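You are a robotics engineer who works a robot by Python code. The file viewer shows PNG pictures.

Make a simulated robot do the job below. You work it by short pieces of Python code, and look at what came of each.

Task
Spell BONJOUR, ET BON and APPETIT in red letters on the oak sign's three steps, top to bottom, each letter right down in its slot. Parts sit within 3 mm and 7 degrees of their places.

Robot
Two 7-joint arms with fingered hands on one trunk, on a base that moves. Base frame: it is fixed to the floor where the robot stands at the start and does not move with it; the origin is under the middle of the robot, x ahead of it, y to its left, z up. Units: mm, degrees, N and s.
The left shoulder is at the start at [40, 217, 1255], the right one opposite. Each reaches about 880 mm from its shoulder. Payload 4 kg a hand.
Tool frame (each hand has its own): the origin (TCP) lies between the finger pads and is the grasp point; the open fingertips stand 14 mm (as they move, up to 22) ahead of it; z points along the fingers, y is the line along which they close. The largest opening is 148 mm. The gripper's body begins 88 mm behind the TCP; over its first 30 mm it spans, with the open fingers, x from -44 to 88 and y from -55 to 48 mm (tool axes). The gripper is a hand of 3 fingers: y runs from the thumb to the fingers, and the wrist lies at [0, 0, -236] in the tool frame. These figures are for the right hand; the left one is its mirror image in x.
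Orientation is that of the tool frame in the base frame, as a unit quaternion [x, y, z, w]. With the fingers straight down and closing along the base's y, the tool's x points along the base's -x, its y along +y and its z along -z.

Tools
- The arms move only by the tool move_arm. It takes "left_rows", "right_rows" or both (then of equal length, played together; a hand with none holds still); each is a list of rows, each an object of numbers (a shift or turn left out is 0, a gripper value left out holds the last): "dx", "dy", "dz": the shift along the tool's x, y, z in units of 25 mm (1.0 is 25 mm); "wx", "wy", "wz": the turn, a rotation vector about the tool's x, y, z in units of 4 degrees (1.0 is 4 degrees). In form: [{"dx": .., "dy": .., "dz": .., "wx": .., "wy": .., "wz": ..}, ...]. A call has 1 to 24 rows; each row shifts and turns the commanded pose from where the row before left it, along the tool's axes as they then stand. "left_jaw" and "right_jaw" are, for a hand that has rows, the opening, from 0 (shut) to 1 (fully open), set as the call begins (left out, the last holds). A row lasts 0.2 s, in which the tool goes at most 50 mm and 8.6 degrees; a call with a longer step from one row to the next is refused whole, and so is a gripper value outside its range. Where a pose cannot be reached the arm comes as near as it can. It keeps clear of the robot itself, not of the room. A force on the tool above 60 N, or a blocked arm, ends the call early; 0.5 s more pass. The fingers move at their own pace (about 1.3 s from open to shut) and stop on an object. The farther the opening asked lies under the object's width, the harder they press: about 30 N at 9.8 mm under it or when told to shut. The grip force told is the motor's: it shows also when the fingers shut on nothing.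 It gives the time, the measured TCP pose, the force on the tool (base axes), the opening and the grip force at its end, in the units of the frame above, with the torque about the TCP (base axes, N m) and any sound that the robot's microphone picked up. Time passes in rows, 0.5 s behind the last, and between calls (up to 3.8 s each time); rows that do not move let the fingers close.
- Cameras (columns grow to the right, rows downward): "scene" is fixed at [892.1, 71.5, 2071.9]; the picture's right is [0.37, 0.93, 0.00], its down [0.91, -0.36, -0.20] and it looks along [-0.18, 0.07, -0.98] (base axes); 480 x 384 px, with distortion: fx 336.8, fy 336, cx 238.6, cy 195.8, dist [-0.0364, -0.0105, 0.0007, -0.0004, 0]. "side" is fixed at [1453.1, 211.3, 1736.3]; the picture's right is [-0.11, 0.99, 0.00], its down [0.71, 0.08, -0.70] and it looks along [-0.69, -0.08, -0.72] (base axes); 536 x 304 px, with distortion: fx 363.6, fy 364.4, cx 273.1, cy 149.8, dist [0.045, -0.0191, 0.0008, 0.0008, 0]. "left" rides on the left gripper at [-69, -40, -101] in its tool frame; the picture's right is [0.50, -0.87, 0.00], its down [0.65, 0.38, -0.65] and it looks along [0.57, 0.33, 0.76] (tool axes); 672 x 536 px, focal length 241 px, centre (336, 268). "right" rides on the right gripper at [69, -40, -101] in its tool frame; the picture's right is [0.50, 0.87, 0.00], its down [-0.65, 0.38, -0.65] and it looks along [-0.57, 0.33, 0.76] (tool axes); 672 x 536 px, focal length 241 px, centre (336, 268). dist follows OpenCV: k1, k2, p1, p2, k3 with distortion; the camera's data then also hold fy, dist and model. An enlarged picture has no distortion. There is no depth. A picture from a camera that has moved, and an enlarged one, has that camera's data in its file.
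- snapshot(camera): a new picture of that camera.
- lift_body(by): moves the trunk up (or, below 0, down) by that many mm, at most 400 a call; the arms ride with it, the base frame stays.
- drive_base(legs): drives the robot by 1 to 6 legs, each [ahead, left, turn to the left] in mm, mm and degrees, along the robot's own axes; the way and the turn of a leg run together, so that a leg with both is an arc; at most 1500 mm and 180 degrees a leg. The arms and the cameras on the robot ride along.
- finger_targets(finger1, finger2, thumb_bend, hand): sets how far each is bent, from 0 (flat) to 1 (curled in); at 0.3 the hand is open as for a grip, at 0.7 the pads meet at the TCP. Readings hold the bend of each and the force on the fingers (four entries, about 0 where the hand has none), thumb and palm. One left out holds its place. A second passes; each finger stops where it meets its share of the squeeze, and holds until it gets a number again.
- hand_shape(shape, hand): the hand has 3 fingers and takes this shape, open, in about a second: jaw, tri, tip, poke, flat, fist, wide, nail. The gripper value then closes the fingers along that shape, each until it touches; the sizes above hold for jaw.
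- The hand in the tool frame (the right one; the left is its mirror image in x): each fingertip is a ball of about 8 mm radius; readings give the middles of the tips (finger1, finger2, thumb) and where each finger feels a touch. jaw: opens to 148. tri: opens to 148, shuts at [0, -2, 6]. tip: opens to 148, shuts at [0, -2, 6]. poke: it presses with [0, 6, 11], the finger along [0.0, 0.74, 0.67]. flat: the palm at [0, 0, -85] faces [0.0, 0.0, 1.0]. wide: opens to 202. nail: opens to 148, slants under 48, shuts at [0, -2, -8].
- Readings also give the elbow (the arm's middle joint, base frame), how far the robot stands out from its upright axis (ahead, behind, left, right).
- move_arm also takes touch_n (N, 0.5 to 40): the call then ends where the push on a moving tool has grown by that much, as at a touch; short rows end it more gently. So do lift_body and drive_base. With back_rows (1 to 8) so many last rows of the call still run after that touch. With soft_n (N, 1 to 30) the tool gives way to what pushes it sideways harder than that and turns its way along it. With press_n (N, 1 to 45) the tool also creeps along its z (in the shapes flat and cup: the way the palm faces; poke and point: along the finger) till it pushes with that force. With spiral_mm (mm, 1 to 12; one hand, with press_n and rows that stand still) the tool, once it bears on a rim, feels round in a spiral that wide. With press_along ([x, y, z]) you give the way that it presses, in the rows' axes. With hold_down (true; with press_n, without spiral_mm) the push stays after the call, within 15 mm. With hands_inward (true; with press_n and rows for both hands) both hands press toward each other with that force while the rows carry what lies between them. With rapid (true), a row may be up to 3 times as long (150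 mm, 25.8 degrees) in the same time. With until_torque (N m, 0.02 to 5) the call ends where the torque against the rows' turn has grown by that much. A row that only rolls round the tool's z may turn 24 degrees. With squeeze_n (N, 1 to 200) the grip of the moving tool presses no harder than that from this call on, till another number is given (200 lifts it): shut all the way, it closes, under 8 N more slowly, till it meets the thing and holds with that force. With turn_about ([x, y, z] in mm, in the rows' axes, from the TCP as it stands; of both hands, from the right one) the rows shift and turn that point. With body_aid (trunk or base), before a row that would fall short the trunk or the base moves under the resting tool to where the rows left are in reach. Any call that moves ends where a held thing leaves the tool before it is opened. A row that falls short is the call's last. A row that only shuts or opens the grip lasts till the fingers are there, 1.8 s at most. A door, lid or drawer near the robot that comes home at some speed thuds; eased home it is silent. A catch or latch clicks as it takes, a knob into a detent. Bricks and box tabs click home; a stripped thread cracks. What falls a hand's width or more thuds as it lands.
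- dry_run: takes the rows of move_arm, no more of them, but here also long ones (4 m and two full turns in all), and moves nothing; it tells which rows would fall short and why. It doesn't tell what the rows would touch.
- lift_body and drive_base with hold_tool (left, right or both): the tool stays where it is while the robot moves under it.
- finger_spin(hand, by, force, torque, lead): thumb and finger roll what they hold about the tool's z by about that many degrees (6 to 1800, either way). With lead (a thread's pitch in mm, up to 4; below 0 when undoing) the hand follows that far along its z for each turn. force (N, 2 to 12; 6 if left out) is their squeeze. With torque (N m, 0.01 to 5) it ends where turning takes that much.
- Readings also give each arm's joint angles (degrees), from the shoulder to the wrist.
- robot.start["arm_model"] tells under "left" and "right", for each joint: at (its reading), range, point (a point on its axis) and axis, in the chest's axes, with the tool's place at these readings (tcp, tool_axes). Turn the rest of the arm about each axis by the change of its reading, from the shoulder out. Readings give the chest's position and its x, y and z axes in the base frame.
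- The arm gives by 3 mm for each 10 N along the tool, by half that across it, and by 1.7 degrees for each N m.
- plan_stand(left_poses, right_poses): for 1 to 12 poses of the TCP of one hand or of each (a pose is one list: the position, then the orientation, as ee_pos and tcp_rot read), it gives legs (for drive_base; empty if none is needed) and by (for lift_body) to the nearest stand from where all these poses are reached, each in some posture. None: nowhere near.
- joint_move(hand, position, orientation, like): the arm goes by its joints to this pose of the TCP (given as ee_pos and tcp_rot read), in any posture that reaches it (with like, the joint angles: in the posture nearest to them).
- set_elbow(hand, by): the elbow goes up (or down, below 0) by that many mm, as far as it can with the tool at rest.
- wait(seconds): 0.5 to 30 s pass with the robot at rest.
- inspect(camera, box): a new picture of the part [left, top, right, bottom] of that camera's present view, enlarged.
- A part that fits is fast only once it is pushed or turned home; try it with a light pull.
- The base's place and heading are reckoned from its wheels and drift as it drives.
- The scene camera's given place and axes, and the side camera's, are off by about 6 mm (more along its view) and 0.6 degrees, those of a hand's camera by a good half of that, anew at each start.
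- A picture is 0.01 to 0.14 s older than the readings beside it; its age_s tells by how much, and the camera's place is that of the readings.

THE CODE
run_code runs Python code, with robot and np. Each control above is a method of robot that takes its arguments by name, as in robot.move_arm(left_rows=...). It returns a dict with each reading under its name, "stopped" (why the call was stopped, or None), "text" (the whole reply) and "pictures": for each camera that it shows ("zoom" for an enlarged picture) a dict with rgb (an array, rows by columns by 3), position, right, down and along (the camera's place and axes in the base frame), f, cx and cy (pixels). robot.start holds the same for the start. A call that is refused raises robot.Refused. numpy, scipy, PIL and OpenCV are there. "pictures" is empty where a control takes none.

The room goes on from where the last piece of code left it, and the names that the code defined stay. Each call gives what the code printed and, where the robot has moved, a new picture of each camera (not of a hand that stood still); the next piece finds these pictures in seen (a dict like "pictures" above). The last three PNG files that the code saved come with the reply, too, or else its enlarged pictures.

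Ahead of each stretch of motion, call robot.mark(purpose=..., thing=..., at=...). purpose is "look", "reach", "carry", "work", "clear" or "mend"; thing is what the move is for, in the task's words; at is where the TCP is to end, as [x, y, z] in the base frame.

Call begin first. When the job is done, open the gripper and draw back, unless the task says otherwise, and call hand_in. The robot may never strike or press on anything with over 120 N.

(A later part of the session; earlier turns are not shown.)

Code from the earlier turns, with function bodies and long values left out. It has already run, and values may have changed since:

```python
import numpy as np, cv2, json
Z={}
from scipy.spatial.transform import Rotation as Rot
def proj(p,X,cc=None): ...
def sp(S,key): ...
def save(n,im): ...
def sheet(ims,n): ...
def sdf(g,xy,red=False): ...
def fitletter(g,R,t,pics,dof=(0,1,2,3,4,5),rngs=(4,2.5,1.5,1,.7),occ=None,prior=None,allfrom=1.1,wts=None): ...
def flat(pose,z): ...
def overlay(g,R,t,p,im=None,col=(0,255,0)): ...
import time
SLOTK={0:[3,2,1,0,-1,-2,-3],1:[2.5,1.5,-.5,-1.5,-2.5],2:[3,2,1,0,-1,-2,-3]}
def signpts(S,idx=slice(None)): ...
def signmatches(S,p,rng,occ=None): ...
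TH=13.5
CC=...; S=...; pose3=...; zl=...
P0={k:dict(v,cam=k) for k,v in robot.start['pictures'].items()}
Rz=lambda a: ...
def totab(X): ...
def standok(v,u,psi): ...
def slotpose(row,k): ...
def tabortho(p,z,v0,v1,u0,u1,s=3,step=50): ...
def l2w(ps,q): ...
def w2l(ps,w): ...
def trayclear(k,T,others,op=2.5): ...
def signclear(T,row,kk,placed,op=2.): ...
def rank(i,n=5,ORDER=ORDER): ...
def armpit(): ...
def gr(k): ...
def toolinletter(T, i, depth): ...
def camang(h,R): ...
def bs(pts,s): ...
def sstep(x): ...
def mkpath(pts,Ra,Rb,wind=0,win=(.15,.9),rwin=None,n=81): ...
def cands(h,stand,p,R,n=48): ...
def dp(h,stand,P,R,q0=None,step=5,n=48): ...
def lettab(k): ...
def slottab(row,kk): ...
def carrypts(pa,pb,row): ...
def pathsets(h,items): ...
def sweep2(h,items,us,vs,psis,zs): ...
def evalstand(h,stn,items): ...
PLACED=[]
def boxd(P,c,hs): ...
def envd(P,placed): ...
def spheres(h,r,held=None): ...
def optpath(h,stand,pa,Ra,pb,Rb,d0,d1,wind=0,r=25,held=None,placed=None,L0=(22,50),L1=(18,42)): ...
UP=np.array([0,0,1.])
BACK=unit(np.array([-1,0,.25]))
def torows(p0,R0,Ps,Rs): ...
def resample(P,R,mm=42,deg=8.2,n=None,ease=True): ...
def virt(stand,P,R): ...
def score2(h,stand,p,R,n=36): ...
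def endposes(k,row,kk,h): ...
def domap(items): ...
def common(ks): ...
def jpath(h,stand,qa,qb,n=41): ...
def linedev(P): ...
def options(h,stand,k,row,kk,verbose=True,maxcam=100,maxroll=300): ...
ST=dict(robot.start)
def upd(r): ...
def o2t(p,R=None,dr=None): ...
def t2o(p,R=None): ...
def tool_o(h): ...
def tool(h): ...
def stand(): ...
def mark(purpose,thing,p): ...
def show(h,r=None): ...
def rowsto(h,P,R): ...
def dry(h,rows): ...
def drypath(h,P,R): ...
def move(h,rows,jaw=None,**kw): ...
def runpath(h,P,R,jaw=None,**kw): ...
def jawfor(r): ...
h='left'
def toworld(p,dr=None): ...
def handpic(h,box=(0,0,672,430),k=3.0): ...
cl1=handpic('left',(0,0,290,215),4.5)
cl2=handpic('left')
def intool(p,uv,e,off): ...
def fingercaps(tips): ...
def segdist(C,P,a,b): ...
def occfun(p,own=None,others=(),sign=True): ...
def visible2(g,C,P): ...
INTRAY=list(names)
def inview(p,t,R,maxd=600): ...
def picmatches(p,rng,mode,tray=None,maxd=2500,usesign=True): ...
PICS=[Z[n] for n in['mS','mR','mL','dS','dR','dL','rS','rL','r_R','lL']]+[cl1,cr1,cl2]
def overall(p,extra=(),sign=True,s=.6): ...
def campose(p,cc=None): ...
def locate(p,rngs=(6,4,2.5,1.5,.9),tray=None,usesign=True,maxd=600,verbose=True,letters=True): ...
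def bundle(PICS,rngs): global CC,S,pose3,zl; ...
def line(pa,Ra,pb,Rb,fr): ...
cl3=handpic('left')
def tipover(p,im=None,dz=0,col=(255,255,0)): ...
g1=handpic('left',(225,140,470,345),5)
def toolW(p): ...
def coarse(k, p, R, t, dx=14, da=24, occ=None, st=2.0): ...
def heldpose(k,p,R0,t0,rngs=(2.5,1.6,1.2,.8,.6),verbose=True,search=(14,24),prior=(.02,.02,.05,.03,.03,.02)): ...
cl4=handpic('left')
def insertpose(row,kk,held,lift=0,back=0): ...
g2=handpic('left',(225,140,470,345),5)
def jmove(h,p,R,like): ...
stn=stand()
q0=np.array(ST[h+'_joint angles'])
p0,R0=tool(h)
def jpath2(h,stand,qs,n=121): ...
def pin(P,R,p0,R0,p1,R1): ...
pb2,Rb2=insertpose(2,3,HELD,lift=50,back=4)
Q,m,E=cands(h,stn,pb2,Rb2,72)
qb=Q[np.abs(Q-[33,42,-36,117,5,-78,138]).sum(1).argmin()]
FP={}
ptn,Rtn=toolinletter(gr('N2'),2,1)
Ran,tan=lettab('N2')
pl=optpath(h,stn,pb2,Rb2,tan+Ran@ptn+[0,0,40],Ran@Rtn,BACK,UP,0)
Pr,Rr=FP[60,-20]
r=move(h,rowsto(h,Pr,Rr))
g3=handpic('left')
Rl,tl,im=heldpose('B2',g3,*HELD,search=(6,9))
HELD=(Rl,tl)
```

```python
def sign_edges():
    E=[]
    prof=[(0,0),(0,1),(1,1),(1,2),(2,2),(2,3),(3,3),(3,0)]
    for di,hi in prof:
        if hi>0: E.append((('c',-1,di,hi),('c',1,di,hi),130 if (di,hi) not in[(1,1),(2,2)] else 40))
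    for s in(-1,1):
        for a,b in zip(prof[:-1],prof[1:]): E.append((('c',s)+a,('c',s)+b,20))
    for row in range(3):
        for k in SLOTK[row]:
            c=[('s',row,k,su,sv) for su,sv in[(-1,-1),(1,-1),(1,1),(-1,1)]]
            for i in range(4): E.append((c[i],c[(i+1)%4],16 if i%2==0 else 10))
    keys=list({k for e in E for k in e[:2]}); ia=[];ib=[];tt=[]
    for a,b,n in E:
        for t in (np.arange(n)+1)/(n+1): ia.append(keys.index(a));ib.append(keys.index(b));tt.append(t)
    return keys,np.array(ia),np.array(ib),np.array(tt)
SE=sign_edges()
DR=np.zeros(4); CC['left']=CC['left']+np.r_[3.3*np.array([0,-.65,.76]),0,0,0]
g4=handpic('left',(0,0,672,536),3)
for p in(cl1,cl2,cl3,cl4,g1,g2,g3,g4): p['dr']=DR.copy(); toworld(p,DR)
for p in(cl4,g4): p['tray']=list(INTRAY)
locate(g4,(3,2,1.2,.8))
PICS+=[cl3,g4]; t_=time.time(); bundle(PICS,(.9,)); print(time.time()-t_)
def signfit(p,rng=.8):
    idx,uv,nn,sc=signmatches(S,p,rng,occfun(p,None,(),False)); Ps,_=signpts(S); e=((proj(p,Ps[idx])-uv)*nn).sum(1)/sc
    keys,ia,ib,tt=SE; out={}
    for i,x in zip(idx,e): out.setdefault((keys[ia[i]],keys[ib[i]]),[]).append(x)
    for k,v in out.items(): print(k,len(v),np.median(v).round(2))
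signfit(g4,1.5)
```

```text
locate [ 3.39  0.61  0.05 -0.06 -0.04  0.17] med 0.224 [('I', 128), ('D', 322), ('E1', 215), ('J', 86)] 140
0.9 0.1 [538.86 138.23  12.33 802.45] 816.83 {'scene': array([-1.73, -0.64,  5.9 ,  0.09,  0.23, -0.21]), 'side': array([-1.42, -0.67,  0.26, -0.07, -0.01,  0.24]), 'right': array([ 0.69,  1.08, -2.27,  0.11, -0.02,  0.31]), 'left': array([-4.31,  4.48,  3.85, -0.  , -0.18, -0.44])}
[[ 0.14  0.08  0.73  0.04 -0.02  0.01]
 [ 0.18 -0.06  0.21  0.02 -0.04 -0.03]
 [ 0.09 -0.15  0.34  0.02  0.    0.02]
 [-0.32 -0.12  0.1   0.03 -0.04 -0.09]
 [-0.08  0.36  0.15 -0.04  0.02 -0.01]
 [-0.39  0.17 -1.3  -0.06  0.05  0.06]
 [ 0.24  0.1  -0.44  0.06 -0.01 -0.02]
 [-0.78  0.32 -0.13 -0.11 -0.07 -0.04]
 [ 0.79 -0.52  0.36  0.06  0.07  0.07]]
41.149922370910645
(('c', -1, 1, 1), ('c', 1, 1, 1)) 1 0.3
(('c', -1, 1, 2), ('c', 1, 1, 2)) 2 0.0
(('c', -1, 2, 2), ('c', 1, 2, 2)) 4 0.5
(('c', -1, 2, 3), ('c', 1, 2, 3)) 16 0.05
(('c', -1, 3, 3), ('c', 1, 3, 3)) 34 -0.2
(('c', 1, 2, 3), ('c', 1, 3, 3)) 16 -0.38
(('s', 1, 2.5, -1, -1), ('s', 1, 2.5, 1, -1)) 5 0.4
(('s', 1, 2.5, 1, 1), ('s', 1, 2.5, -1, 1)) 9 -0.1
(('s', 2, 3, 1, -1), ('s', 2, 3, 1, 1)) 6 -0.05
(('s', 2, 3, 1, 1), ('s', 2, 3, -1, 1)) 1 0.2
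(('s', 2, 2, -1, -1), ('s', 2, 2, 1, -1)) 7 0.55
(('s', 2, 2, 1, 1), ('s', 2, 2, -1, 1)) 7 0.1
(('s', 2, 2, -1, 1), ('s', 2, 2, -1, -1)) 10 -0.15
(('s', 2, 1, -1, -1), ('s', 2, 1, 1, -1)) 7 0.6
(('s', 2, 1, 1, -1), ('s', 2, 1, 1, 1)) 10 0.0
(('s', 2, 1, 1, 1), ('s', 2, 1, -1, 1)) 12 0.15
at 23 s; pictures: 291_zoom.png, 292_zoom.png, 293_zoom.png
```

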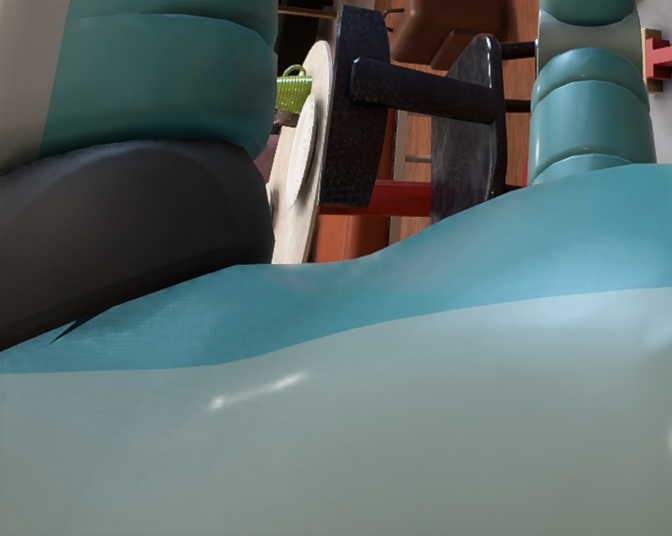

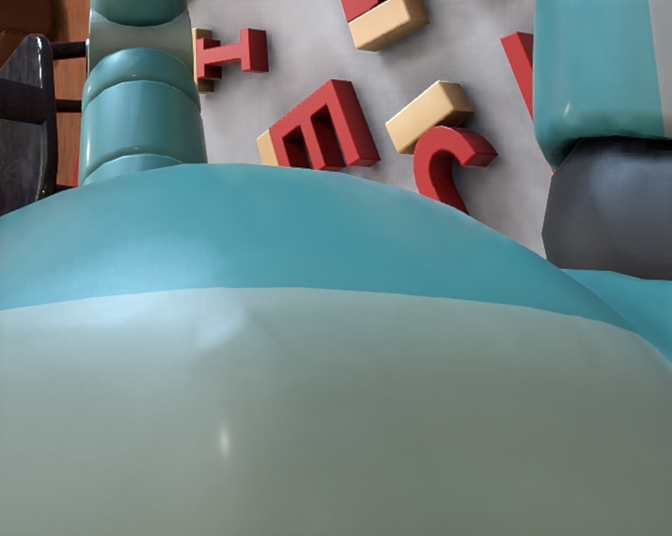

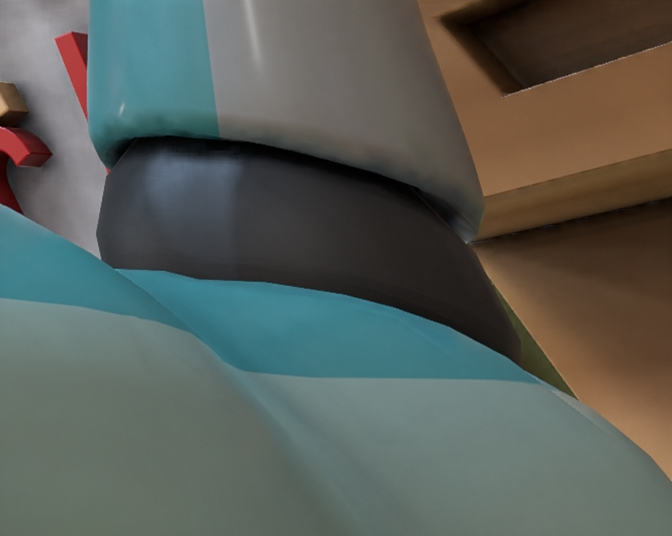

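```python
def w2t(R,t): return Rz(-S[2])@R,totab(t)
def t2w(R,t): return Rz(S[2])@R,Rz(S[2])@t+[S[0],S[1],0]
def relslot(Rt_,tt_,row,kk):
    Rb,tb=slottab(row,kk); c=np.array([0,-14,-TH/2]); e=(tt_+Rt_@c)-(tb+Rb@c); w=np.degrees(Rot.from_matrix(Rt_@Rb.T).as_rotvec()); return e,w
def truetool(p):
    # tool pose in the table frame as the located picture gives it
    tp,tR=toolW(p); C0,R0=campose(p,CC); C1,R1=campose(p); M=R1@R0.T; R,t=w2t(M@tR,C1+M@(tp-C0)); return t,R
def fixedpic(cam,X,half=14):
    u=proj(P0[cam],X)[0]; H,W=P0[cam]['rgb'].shape[:2]; bw,bh=W/6,H/6
    x=int(np.clip(u[0]-bw/2,0,W-bw-1)); y=int(np.clip(u[1]-bh/2,0,H-bh-1))
    p=dict(robot.inspect(camera=cam,box=[x,y,x+int(np.ceil(bw)),y+int(np.ceil(bh))])['pictures']['zoom']); p['cam']=cam; return p
def fixedview(k,Rt_,tt_,fit=True,dof=(0,1,2,3,4,5)):
    R,t=t2w(Rt_,tt_); ps=[fixedpic(c,t+R@[0,15,0]) for c in('scene','side')]; inf=None
    if fit: R,t,inf=fitletter(k[0],R,t,ps,rngs=(2,1.2,.8),dof=dof,prior=(.05,.05,.05,.1,.1,.1))
    ims=[]
    for p in ps:
        im=cv2.resize(p['rgb'],None,fx=2,fy=2,interpolation=cv2.INTER_CUBIC); q=dict(p,f=p['f']*2,cx=p['cx']*2+.5,cy=p['cy']*2+.5,rgb=im)
        overlay(k[0],R,t,q,im); c=proj(q,t+R@[0,15,0])[0].astype(int); x=np.clip(c[0]-300,0,im.shape[1]-600); y=np.clip(c[1]-280,0,im.shape[0]-560); ims.append(im[y:y+560,x:x+600])
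    return w2t(R,t),inf,np.hstack(ims)
locate(g4,(1.2,.8)); Rl,tl,im=heldpose('B2',g4,*HELD,search=None); HELD=(Rl,tl)
tp,tR=truetool(g4); print('hand cam',relslot(tR@Rl,tp+tR@tl,2,3))
(Rf,tf),inf,im=fixedview('B2',tR@Rl,tp+tR@tl); print('fixed',relslot(Rf,tf,2,3),inf); save('a',im)
```

```text
locate [ 1.21 -0.82  0.55  0.03  0.03  0.14] med 0.21 [('I', 93), ('D', 322), ('O2', 37), ('E1', 217), ('J', 134)] 146
held n [173] med 0.05 tips in letter [[0.4, 66.4, -2.9], [-23.1, 35.6, -3.2], [19.2, 32.3, -3.2]] sdf [6.4 3.1 4.3] turn [-0. -0.  0.]
hand cam (array([-2.05, -0.32, 51.7 ]), array([-1.08,  0.35, -0.09]))
fixed (array([-1.75,  0.39, 52.38]), array([-1.01,  0.42,  0.17])) {'n': [168, 208], 'med': 0.08094805307011381, 'x': array([-0.64,  0.69, -0.34, -0.06,  0.26, -0.06])}
at 23 s; pictures: a.png
```

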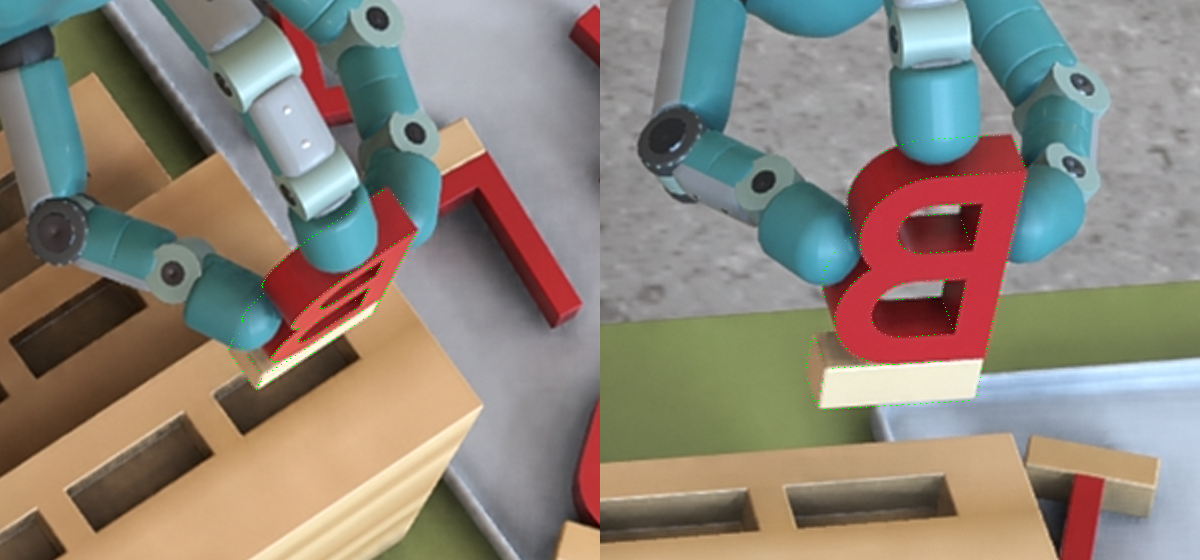

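```python
def goal_from(h,Rm,tm,row,kk,lift):
    Rb,tb=slottab(row,kk); M=Rb@Rm.T; p,R=tool(h); return tb+[0,0,lift]+M@(p-tm),M@R
pg,Rg=goal_from(h,Rf,(tf+tp+tR@tl)/2,2,3,17); p0,R0=tool(h)
P,R=line(p0,R0,pg,Rg,[.3,.65,.9,1]); r=move(h,rowsto(h,P,R)); show(h,r)
def measure(h,k,row,kk,search=None,usefixed=True,rngs=(3,2,1.2,.8),nz=None):
    global HELD
    p=handpic(h,(0,0,672,536),3); p['dr']=DR.copy()
    if nz is not None: p['nz']=nz.copy()
    Rl,tl,im=heldpose(k,p,*HELD,search=search); HELD=(Rl,tl); locate(p,rngs)
    tp,tR=truetool(p); Rm,tm=tR@Rl,tp+tR@tl; print('hand cam',relslot(Rm,tm,row,kk))
    (Rf,tf),inf,im2=fixedview(k,Rm,tm,usefixed); print('fixed',relslot(Rf,tf,row,kk),inf and (inf['n'],round(inf['med'],2))); save('a',im2)
    save('b',overall(p,[(k[0],)+t2w(Rm,tm)],s=.55)[:730]); return p,(Rm,tm),(Rf,tf)
g5,mh,mf=measure(h,'B2',2,3,nz=g4['nz'])
```

```text
left t 24.6 stop None p [ 132.   154.9 1026.3] z [ 0.99  0.02 -0.11] F [0.8, -0.2, -0.4] gap 38.1 grip 8.1 ff [1.7, 6.2, 0.0, 0.0, 7.5, 0.1] 
   tips [[-16.7, 8.8, 2.4], [20.6, 12.8, 5.8], [0.1, -24.7, 5.1]] r [18.9 24.3 24.7] q [ 29.  40. -33. 117.   4. -77. 137.] elb [-263.  364.  958.]
    left_touch : [[-12.3, 6.0, 3.9], [19.3, 10.1, 5.2], [1.2, -21.2, 5.2]]
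    left joints allow a turn about the tool's z of : [360.0, -100.0]
held n [188] med 0.06 tips in letter [[0.6, 66.8, -3.0], [-23.6, 37.9, -3.5], [18.9, 34.0, -3.6]] sdf [6.8 3.6 3.9] turn [-1.6 -0.8 -1.1]
locate [ 0.27 -1.04  0.34 -0.04  0.01  0.05] med 0.202 [('I', 52), ('D', 270), ('O2', 66), ('E1', 217), ('J', 161)] 170
hand cam (array([-2.41,  0.9 , 16.72]), array([ 0.88,  1.79, -0.51]))
fixed (array([-2.13,  1.29, 17.53]), array([ 0.91,  1.87, -0.36])) ([171, 185], 0.11)
at 25 s; pictures: scene, left, side, a.png, b.png
```

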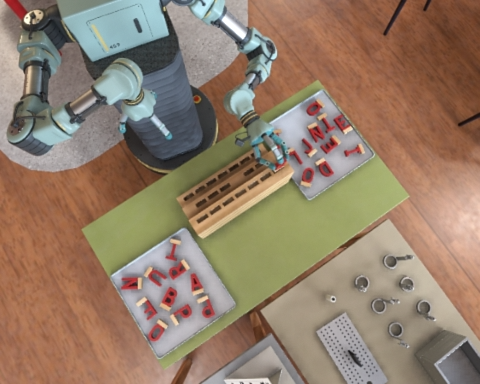

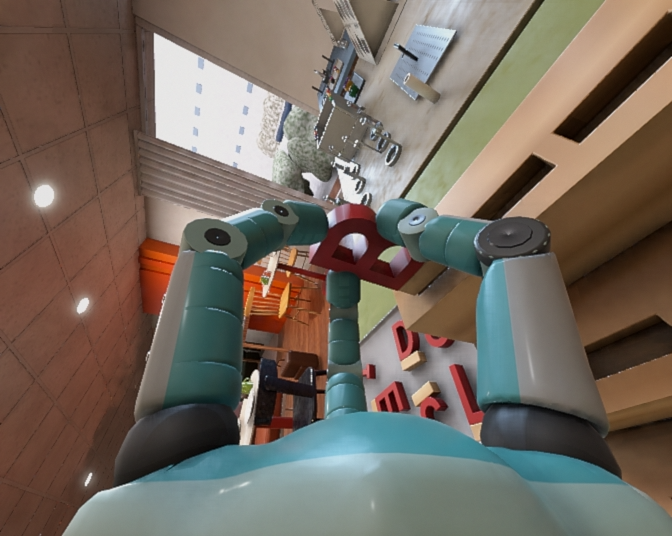

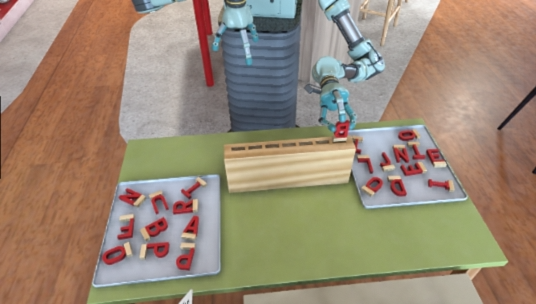

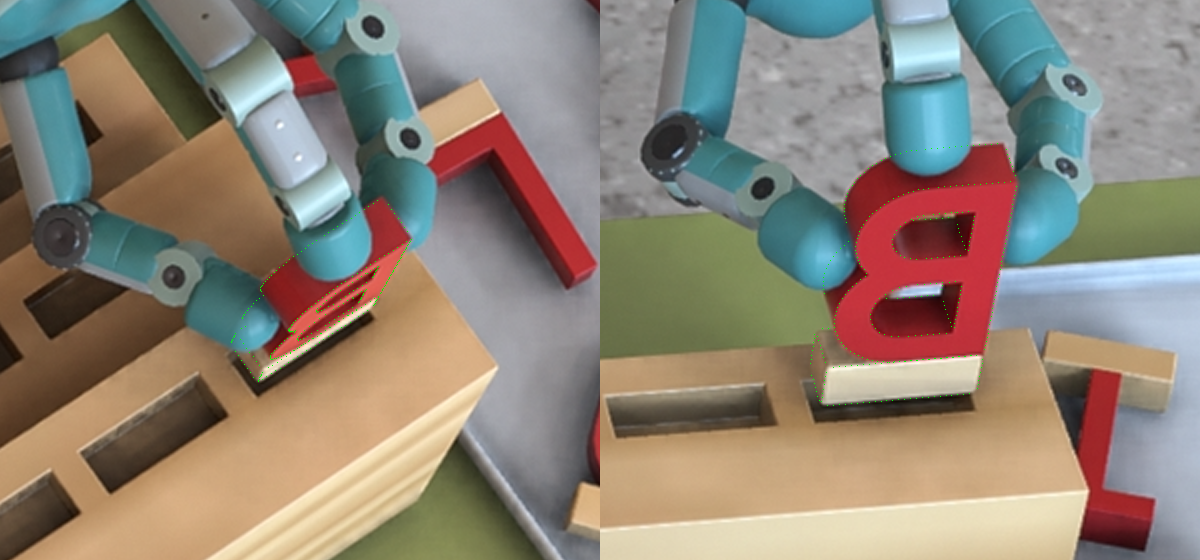

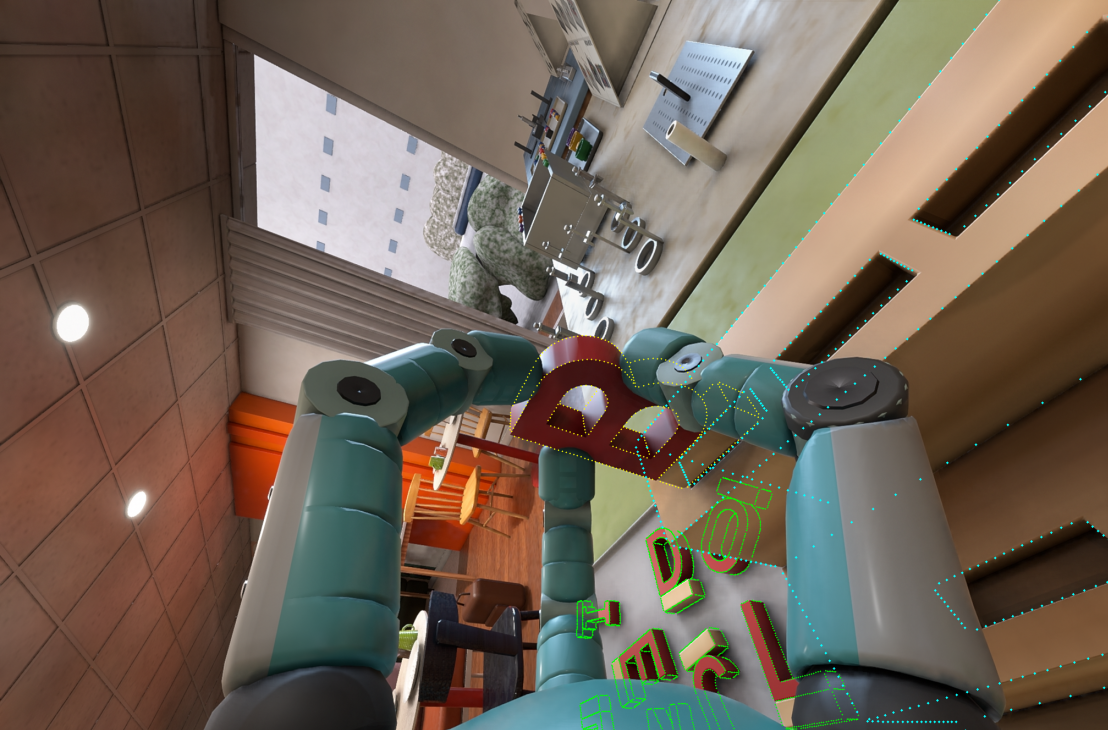

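```python
for i in range(3):
    r=upd(robot.wait(seconds=.5)); print(r['t'],r['left_ee_pos'],r['left_fingertips'],r['left_finger forces'],r['left_gripper_force'])
    g=handpic('left',(225,140,470,345),4); g['dr']=DR.copy(); a,b,im=heldpose('B2',g,*HELD,search=None); print('   foot',(b+a@[0,-14,-TH/2]).round(2))
```

```text
25.1 [634.7, 317.8, 1026.1] [[-16.7, 8.8, 2.4], [20.6, 12.8, 5.8], [0.1, -24.7, 5.1]] [1.7, 6.2, 0.1, 0.0, 7.4, 0.1] 8.4
held n [189] med 0.05 tips in letter [[0.5, 66.8, -3.2], [-23.7, 37.9, -3.7], [18.9, 34.0, -3.8]] sdf [6.8 3.7 3.8] turn [ 0. -0. -0.]
   foot [ 50.09 -35.71  12.25]
25.6 [634.7, 317.8, 1026.3] [[-16.7, 8.8, 2.4], [20.6, 12.8, 5.8], [0.1, -24.7, 5.1]] [1.6, 6.2, 0.1, 0.1, 7.4, 0.1] 8.6
held n [188] med 0.05 tips in letter [[0.5, 66.9, -3.2], [-23.7, 38.0, -3.7], [18.9, 34.1, -3.8]] sdf [6.9 3.7 3.8] turn [ 0.1  0.  -0. ]
   foot [ 50.19 -35.73  12.31]
26.1 [634.7, 317.9, 1026.3] [[-16.7, 8.8, 2.4], [20.6, 12.8, 5.8], [0.1, -24.7, 5.1]] [1.6, 6.2, 0.0, 0.0, 7.4, 0.1] 8.4
held n [189] med 0.05 tips in letter [[0.5, 66.8, -3.1], [-23.7, 37.9, -3.7], [18.9, 34.0, -3.8]] sdf [6.8 3.7 3.8] turn [ 0.1  0.  -0. ]
   foot [ 50.11 -35.67  12.31]
at 26 s; pictures: scene, side, 328_zoom.png, 329_zoom.png, 330_zoom.png
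```

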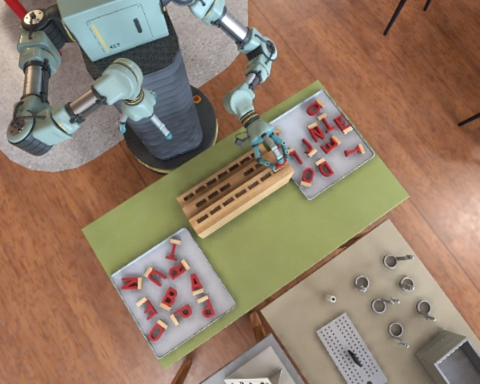

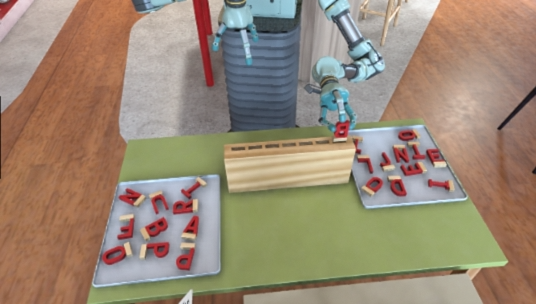

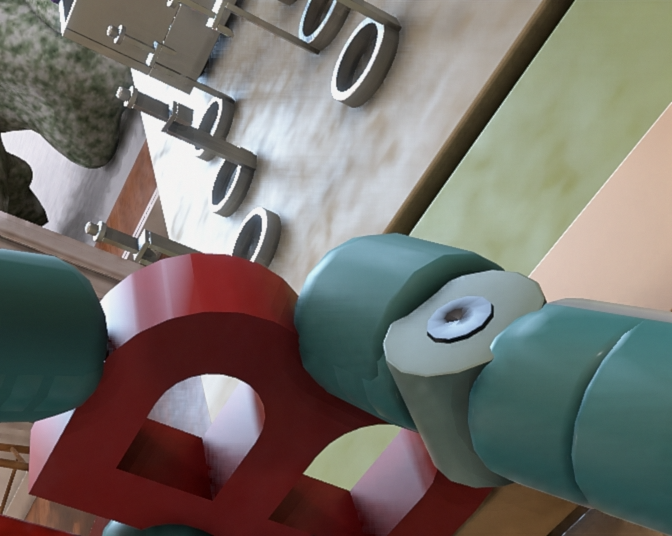

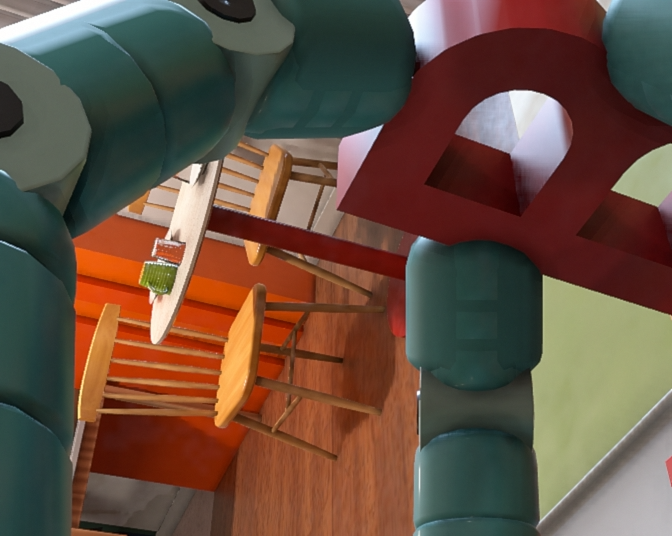

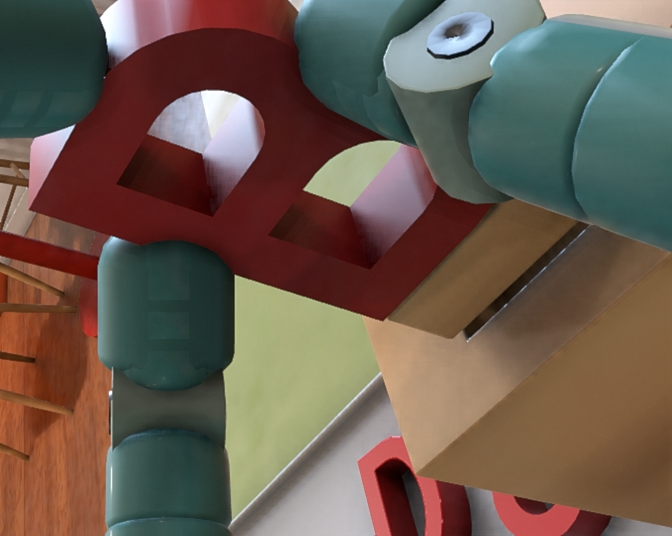

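```python
def avg(mh,mf,w=.5):
    return mh[0]@Rot.from_rotvec(w*Rot.from_matrix(mh[0].T@mf[0]).as_rotvec()).as_matrix(),mh[1]*(1-w)+mf[1]*w
def insert(h,k,row,kk,m,touch=3.,extra=2.5,first=16.5):
    pg,Rg=goal_from(h,*m,row,kk,0); p0,R0=tool(h); mark('carry','letter '+k[0],pg)
    z0=p0[2]-pg[2]; P,R=line(p0,R0,pg+[0,0,first],Rg,[.6,1] if z0<21 else [.4,.8,1]); zs=list(first-np.cumsum([.6,1.2,1.4,1.6,2.2,2.6,2.6,2.,1.4]))
    while zs[-1]>-extra: zs.append(zs[-1]-1)
    P=np.vstack([P,[pg+[0,0,z] for z in zs]]); R=np.concatenate([R,[Rg]*len(zs)])
    r=move(h,rowsto(h,P,R),touch_n=touch); show(h,r); print('left to seat',(tool(h)[0]-pg).round(1)); return r
r=insert(h,'B2',2,3,avg(mh,mf))
g6,mh,mf=measure(h,'B2',2,3,nz=g5['nz'],search=(4,6))
```

```text
left t 29.2 stop stopped in row 13 (left hand): the force on the tool changed by as much as was asked; the commanded pose now lies on the row's line, as far along as the tool got p [ 130.   154.1 1009.9] z [ 1.    0.02 -0.07] F [0.8, -0.5, 1.3] gap 38.2 grip 11.6 ff [4.4, 9.0, 0.0, 0.1, 10.7, 0.0] 
   tips [[-17.0, 9.1, 2.4], [20.6, 12.8, 5.8], [0.1, -24.7, 5.1]] r [19.3 24.3 24.7] q [ 27.  39. -34. 115.  -4. -73. 140.] elb [-272.  360.  949.]
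    left_touch : [[-12.7, 5.4, 2.3], [19.1, 9.9, 5.0], [0.5, -22.0, 5.1]]
    left joints allow a turn about the tool's z of : [360.0, -90.0]
    stopped in row 13 (left hand) : the force on the tool changed by as much as was asked; the commanded pose now lies on the row's line, as far along as the tool got
left to seat [-2.3 -0.8  1. ]
held n [141] med 0.06 tips in letter [[0.6, 67.4, -2.0], [-23.5, 38.1, -2.0], [19.1, 34.2, -1.4]] sdf [7.4 3.5 3.9] turn [1.7 0.7 0. ]
locate [-1.07 -0.9  -0.93 -0.11  0.03  0.13] med 0.182 [('D', 246), ('O2', 73), ('E1', 136), ('J', 137), ('L', 86)] 178
hand cam (array([-0.03, -0.64,  2.1 ]), array([ 0.11, -1.82,  0.16]))
fixed (array([ 0.28, -0.45,  2.63]), array([-0.05, -1.7 ,  0.31])) ([165, 182], 0.1)
at 29 s; pictures: scene, left, side, a.png, b.png
```

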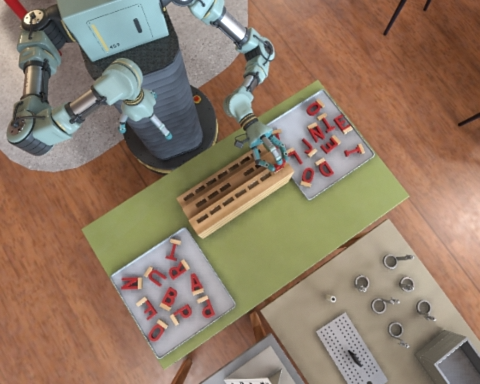

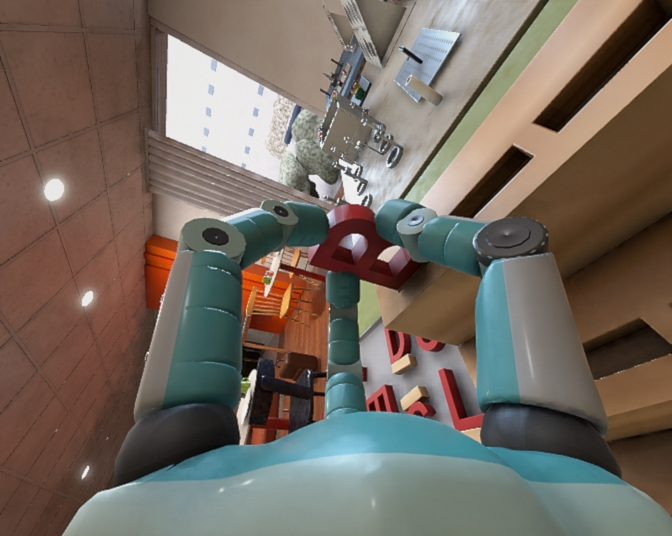

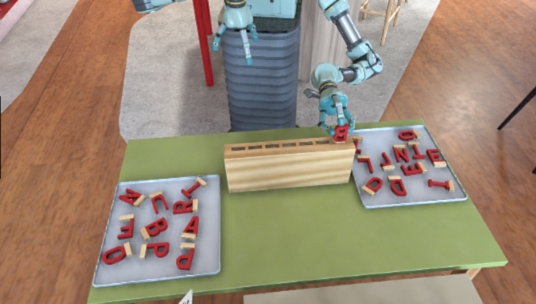

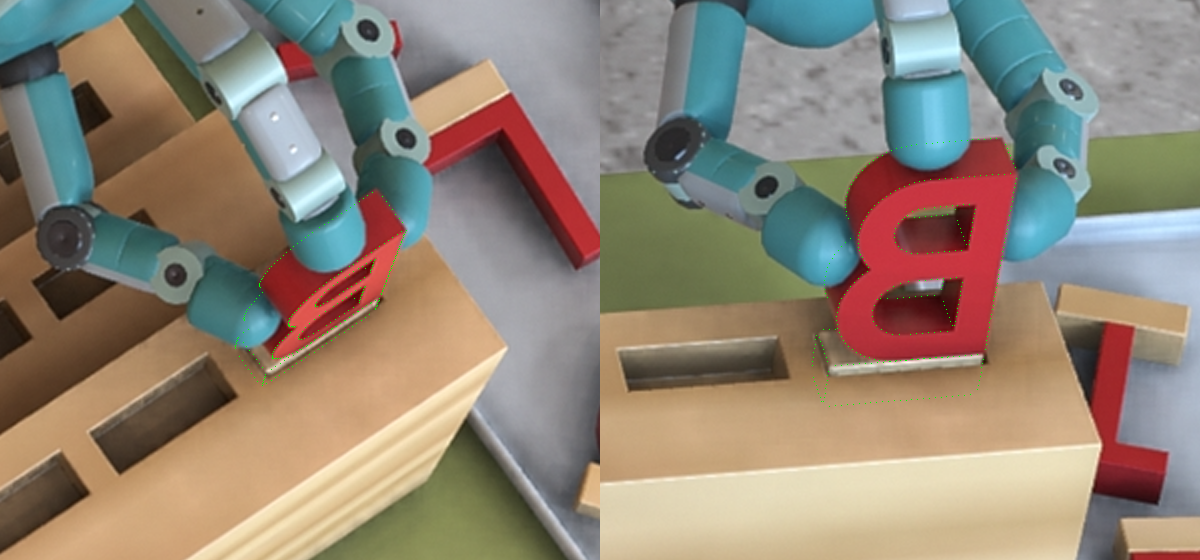

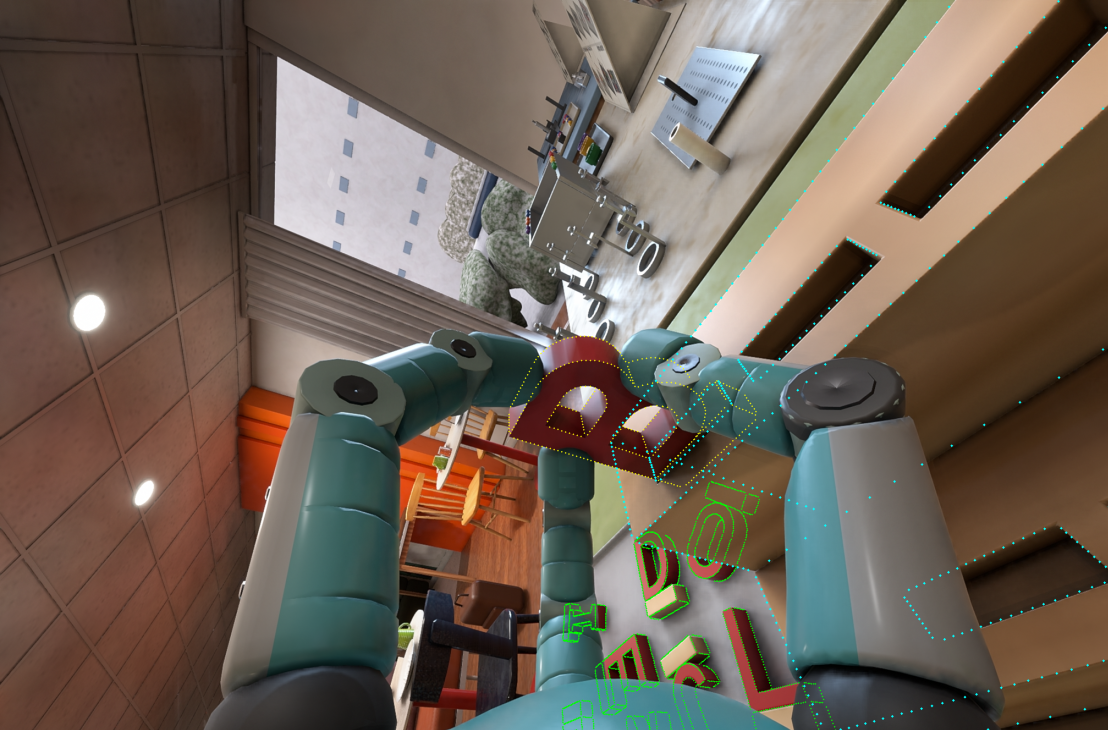

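```python
ims=[]
for p,key in[(Z['dS'],(2,0)),(Z['mS'],(2,0)),(Z['rS'],(0,-2)),(g4,(2,1))]:
    row,kk=key; c=proj(p,sp(S,('s',row,kk,0,0)))[0]; hw=60 if p is not g4 else 200; hw=90 if p is Z['rS'] else hw; s=300/hw
    q=dict(p,f=p['f']*s,cx=(p['cx']-c[0])*s+300,cy=(p['cy']-c[1])*s+200)
    im=cv2.warpAffine(p['rgb'],np.array([[s,0,300-c[0]*s],[0,s,200-c[1]*s]]),(600,400),flags=cv2.INTER_CUBIC); im=(255*(im/255.)**.6).astype(np.uint8)
    for d,col in[(0,(0,255,255)),(10,(255,0,0)),(12,(0,255,0)),(14,(0,0,255))]:
        for su in np.linspace(-1,1,7):
            for sv in(-1,1):
                u=proj(q,sp(S,('s',row,kk,su,sv))-[0,0,d])[0]; cv2.circle(im,(int(u[0]),int(u[1])),2,col,-1)
    ims.append(im)
save('a',sheet(ims,2))
```

```text
at 29 s; pictures: a.png
```

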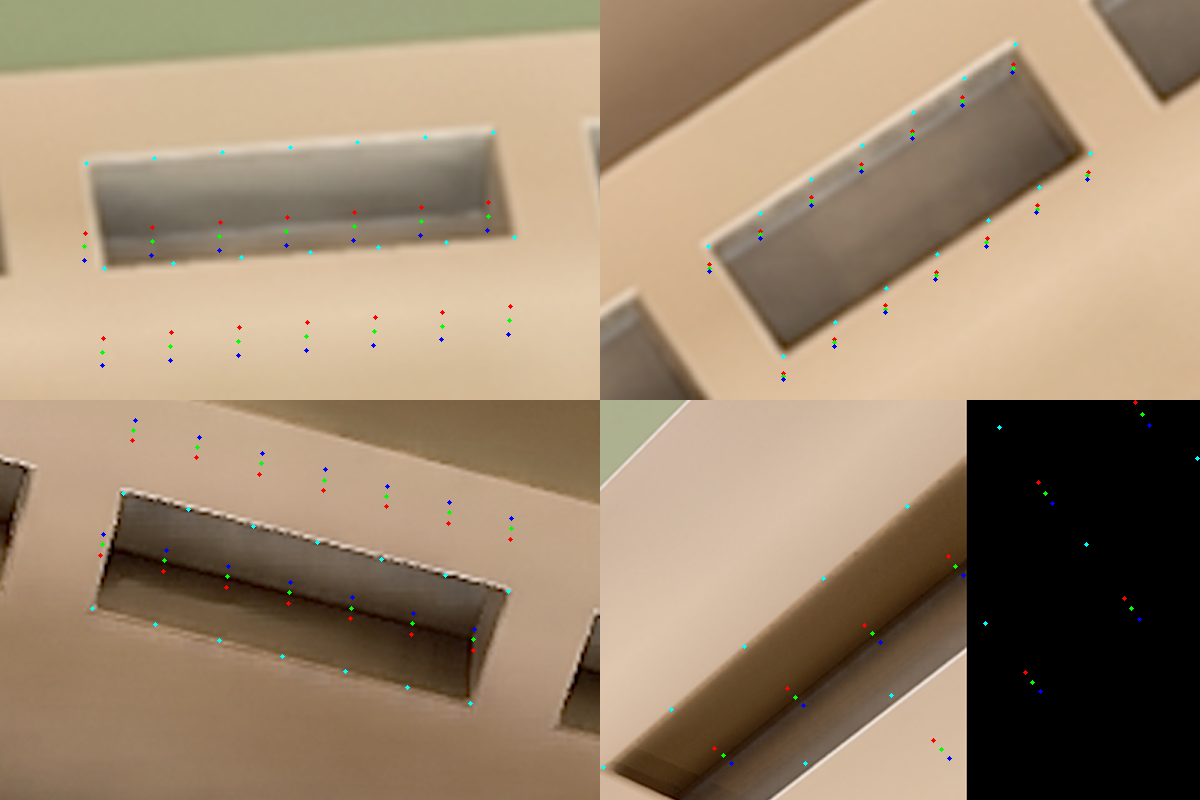

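```python
PLACED.append(('B2',2,3))
def trigrasp(c,ang,r):
    # tips: index 0 is the thumb, at ang degrees clockwise from the letter's up
    return np.array([np.array(c)+r*np.array([np.sin(np.radians(ang+d)),np.cos(np.radians(ang+d))]) for d in(0,120,240)])
GP={'N2':dict(c=(.5,27),ang=120,r=32.3,open=37,shut=24.5)}
def gpose(k,depth=2.5): g=GP[k]; return toolinletter(trigrasp(g['c'],g['ang'],g['r']),0,depth)
def others(k): return [o for o in INTRAY if o!=k]
def gcheck(k):
    g=GP[k]; T=trigrasp(g['c'],g['ang'],g['open']); print(k,'open tips',T.round(1).tolist(),'own',(sdf(k[0],T)-8).round(1),'tray',trayclear(k,T,others(k),0).round(1))
def planreach(h,k,row,kk,hover=34,start=BACK*[1,1,0]/abs(BACK[0]),L0=(20,45)):
    pt,Rt=gpose(k); Ra,ta=lettab(k); ph=ta+Ra@pt+[0,0,hover]; p0,R0=tool(h); stn=stand(); q0=np.array(ST[h+'_joint angles']); o=[]
    Rb,tb=slottab(row,kk); pb=tb+Rb@pt+[0,0,19]; r1=mkpath([p0,ph],R0,Ra@Rt,0,n=2)[2]; r2=mkpath([p0,ph],Ra@Rt,Rb@Rt,0,n=2)[2]
    cs=[optpath(h,stn,ph-[0,0,hover],Ra@Rt,pb,Rb@Rt,UP,BACK,w,r=GP[k]['r'],held=(pt,Rt)) for w in(-1,0,1) if abs(r2+360*w)<310]
    for w in(-1,0,1):
        if abs(r1+360*w)>310: continue
        pl=optpath(h,stn,p0,R0,ph,Ra@Rt,start,UP,w,r=GP[k]['open'],L0=L0,L1=(10,25)); d=dp(h,stn,pl['P'],pl['R'],q0=q0,step=10)
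        if d is None: continue
        for c in cs:
            d2=dp(h,stn,c['P'],c['R'],q0=d['q'][-1],step=10)
            if d2: o.append((d['cost']+d2['cost']+2*(abs(pl['roll'])+abs(c['roll'])),pl,d,c,d2))
    o.sort(key=lambda x:x[0])
    for c_,pl,d,c,d2 in o[:3]: print('cost %d | reach roll %d m %d jump %d viol %.0f'%(c_,pl['roll'],d['m'],d['jump'],pl['viol']),d['q'][-1].round(),'| carry roll %d m %d jump %d'%(c['roll'],d2['m'],d2['jump']),d2['q'][-1].round())
    if o:
        _,pl,d,c,d2=o[0]; a=resample(pl['P'],pl['R'],n=11,ease=False); b=resample(c['P'],c['R'],n=13,ease=False)
        print('cam',round(camang(h,Rt)),'dry reach:',drypath(h,pl['P'],pl['R']),'| dry all:',dry(h,rowsto(h,np.vstack([a[0],b[0]]),np.concatenate([a[1],b[1]]))))
    return o
def doreach(h,k,pl,rel=None,prev=None):
    Pr,Rr=resample(pl['P'],pl['R']); rows=rowsto(h,Pr,Rr); jo=jawfor(GP[k]['open'])
    if rel is not None:
        rows=[{},{}]+rows; n=len(rows); c=max(7,n-24) if (n>24 or abs(rel-GP[k]['open'])>1) else n
        if n>31: c=n-min(24,n//2+3)
        if abs(rel-GP[k]['open'])<=1: jr=jo
        else: jr=jawfor(rel)
        if c==n: mark('reach','letter '+k[0],Pr[-1])
        else: mark('clear','letter '+prev[0],Pr[c-3])
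        r=move(h,rows[:c],jr); rows=rows[c:]
        if r['stopped']: show(h,r); return r
    while rows:
        mark('reach','letter '+k[0],Pr[-1]); c=len(rows) if len(rows)<=24 else len(rows)//2
        r=move(h,rows[:c],jo); rows=rows[c:]
        if r['stopped']: break
    show(h,r); print('err',(tool(h)[0]-Pr[-1]).round(1)); return r
gcheck('N2'); o=planreach(h,'N2',2,1)
```

```text
N2 open tips [[32.5, 8.5], [-31.5, 8.5], [0.5, 64.0]] own [4.5 3.5 3.2] tray [20.  12.7  8. ]
cost 3433 | reach roll 3 m 22 jump 8 viol 5 [  51.   44.  -19.   52.   87. -126.   96.] | carry roll -6 m 23 jump 9 [ 30.  24. -40. 107. -17. -73. 144.]
cam 60 dry reach: None | dry all: None
at 29 s; pictures: scene, side
```

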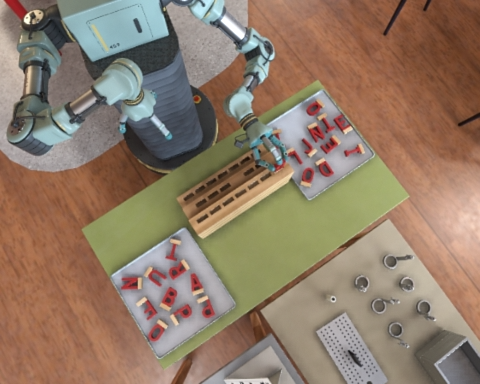

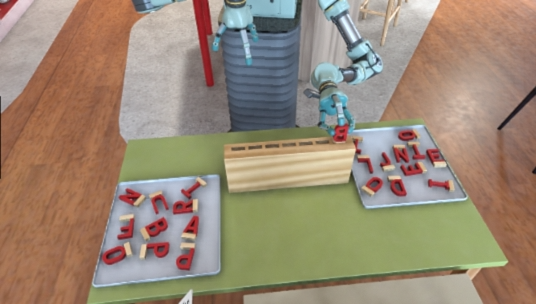

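```python
r=doreach(h,'N2',o[0][1],rel=37,prev='B2')
def checkplaced(items=None,showim=True):
    ims=[]
    for k,row,kk in (items or PLACED[-1:]):
        Rb,tb=slottab(row,kk); (Rf,tf),inf,im=fixedview(k,Rb,tb+[0,0,2]); e,w=relslot(Rf,tf,row,kk); print('placed',k,e.round(1),w.round(1),inf['n'],round(inf['med'],2)); ims.append(im)
    if showim: save('c',ims[-1])
def hoverlook(h,k,nz=None,rngs=(3,2,1.2,.8),refit=True):
    p=handpic(h); p['dr']=DR.copy()
    if nz is not None: p['nz']=nz.copy()
    locate(p,rngs); oth=[(o,flat(pose3[o],zl)) for o in INTRAY]
    if refit:
        R,t,inf=fitletter(k[0],*flat(pose3[k],zl),[p],dof=(0,1,5),rngs=(2,1.2,.8),occ=occfun(p,k,oth),prior=[.3]*6); print('letter refit',inf['n'],inf['x'].round(2),round(inf['med'],2))
        if inf['n'][0]>60: pose3[k]=np.array([t[0],t[1],np.degrees(np.arctan2(R[1,0],R[0,0]))])
    tp,tR=truetool(p); p0,R0=tool(h); print('true-read',(tp-p0).round(2),np.degrees(Rot.from_matrix(tR@R0.T).as_rotvec()).round(2))
    save('a',overall(p,s=.5)); return p
checkplaced(); hp=hoverlook(h,'N2')
```

```text
left t 33.8 stop None p [ 82.1 405.3 856.4] z [-0.  0. -1.] F [0.1, 0.5, -0.1] gap 58.1 grip 0.1 ff [0.0, 0.0, 0.0, 0.1, 0.1, 0.0] 
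   tips [[-31.8, 18.9, 6.0], [31.9, 18.1, 6.2], [-0.5, -36.6, 6.4]] r [37.  36.7 36.6] q [  55.   50.  -35.   54.   97. -119.   98.] elb [-200.  400. 1077.]
    left joints allow a turn about the tool's z of : [270.0, -70.0]
err [1.4 0.4 3.1]
placed B2 [-0.1  0.5  2.5] [ 0.1 -0.1  0. ] [194, 204] 0.1
locate [-0.77  1.1  -1.6   0.01  0.04  0.08] med 0.134 [('I', 159), ('E1', 159), ('J', 174), ('E2', 268), ('T2', 194), ('N2', 304), ('O3', 338)] 0
letter refit [303] [ 0.07 -0.01  0.  ] 0.08
true-read [0.72 0.06 1.92] [-0.04  0.07 -0.04]
at 34 s; pictures: scene, left, side, c.png, a.png
```

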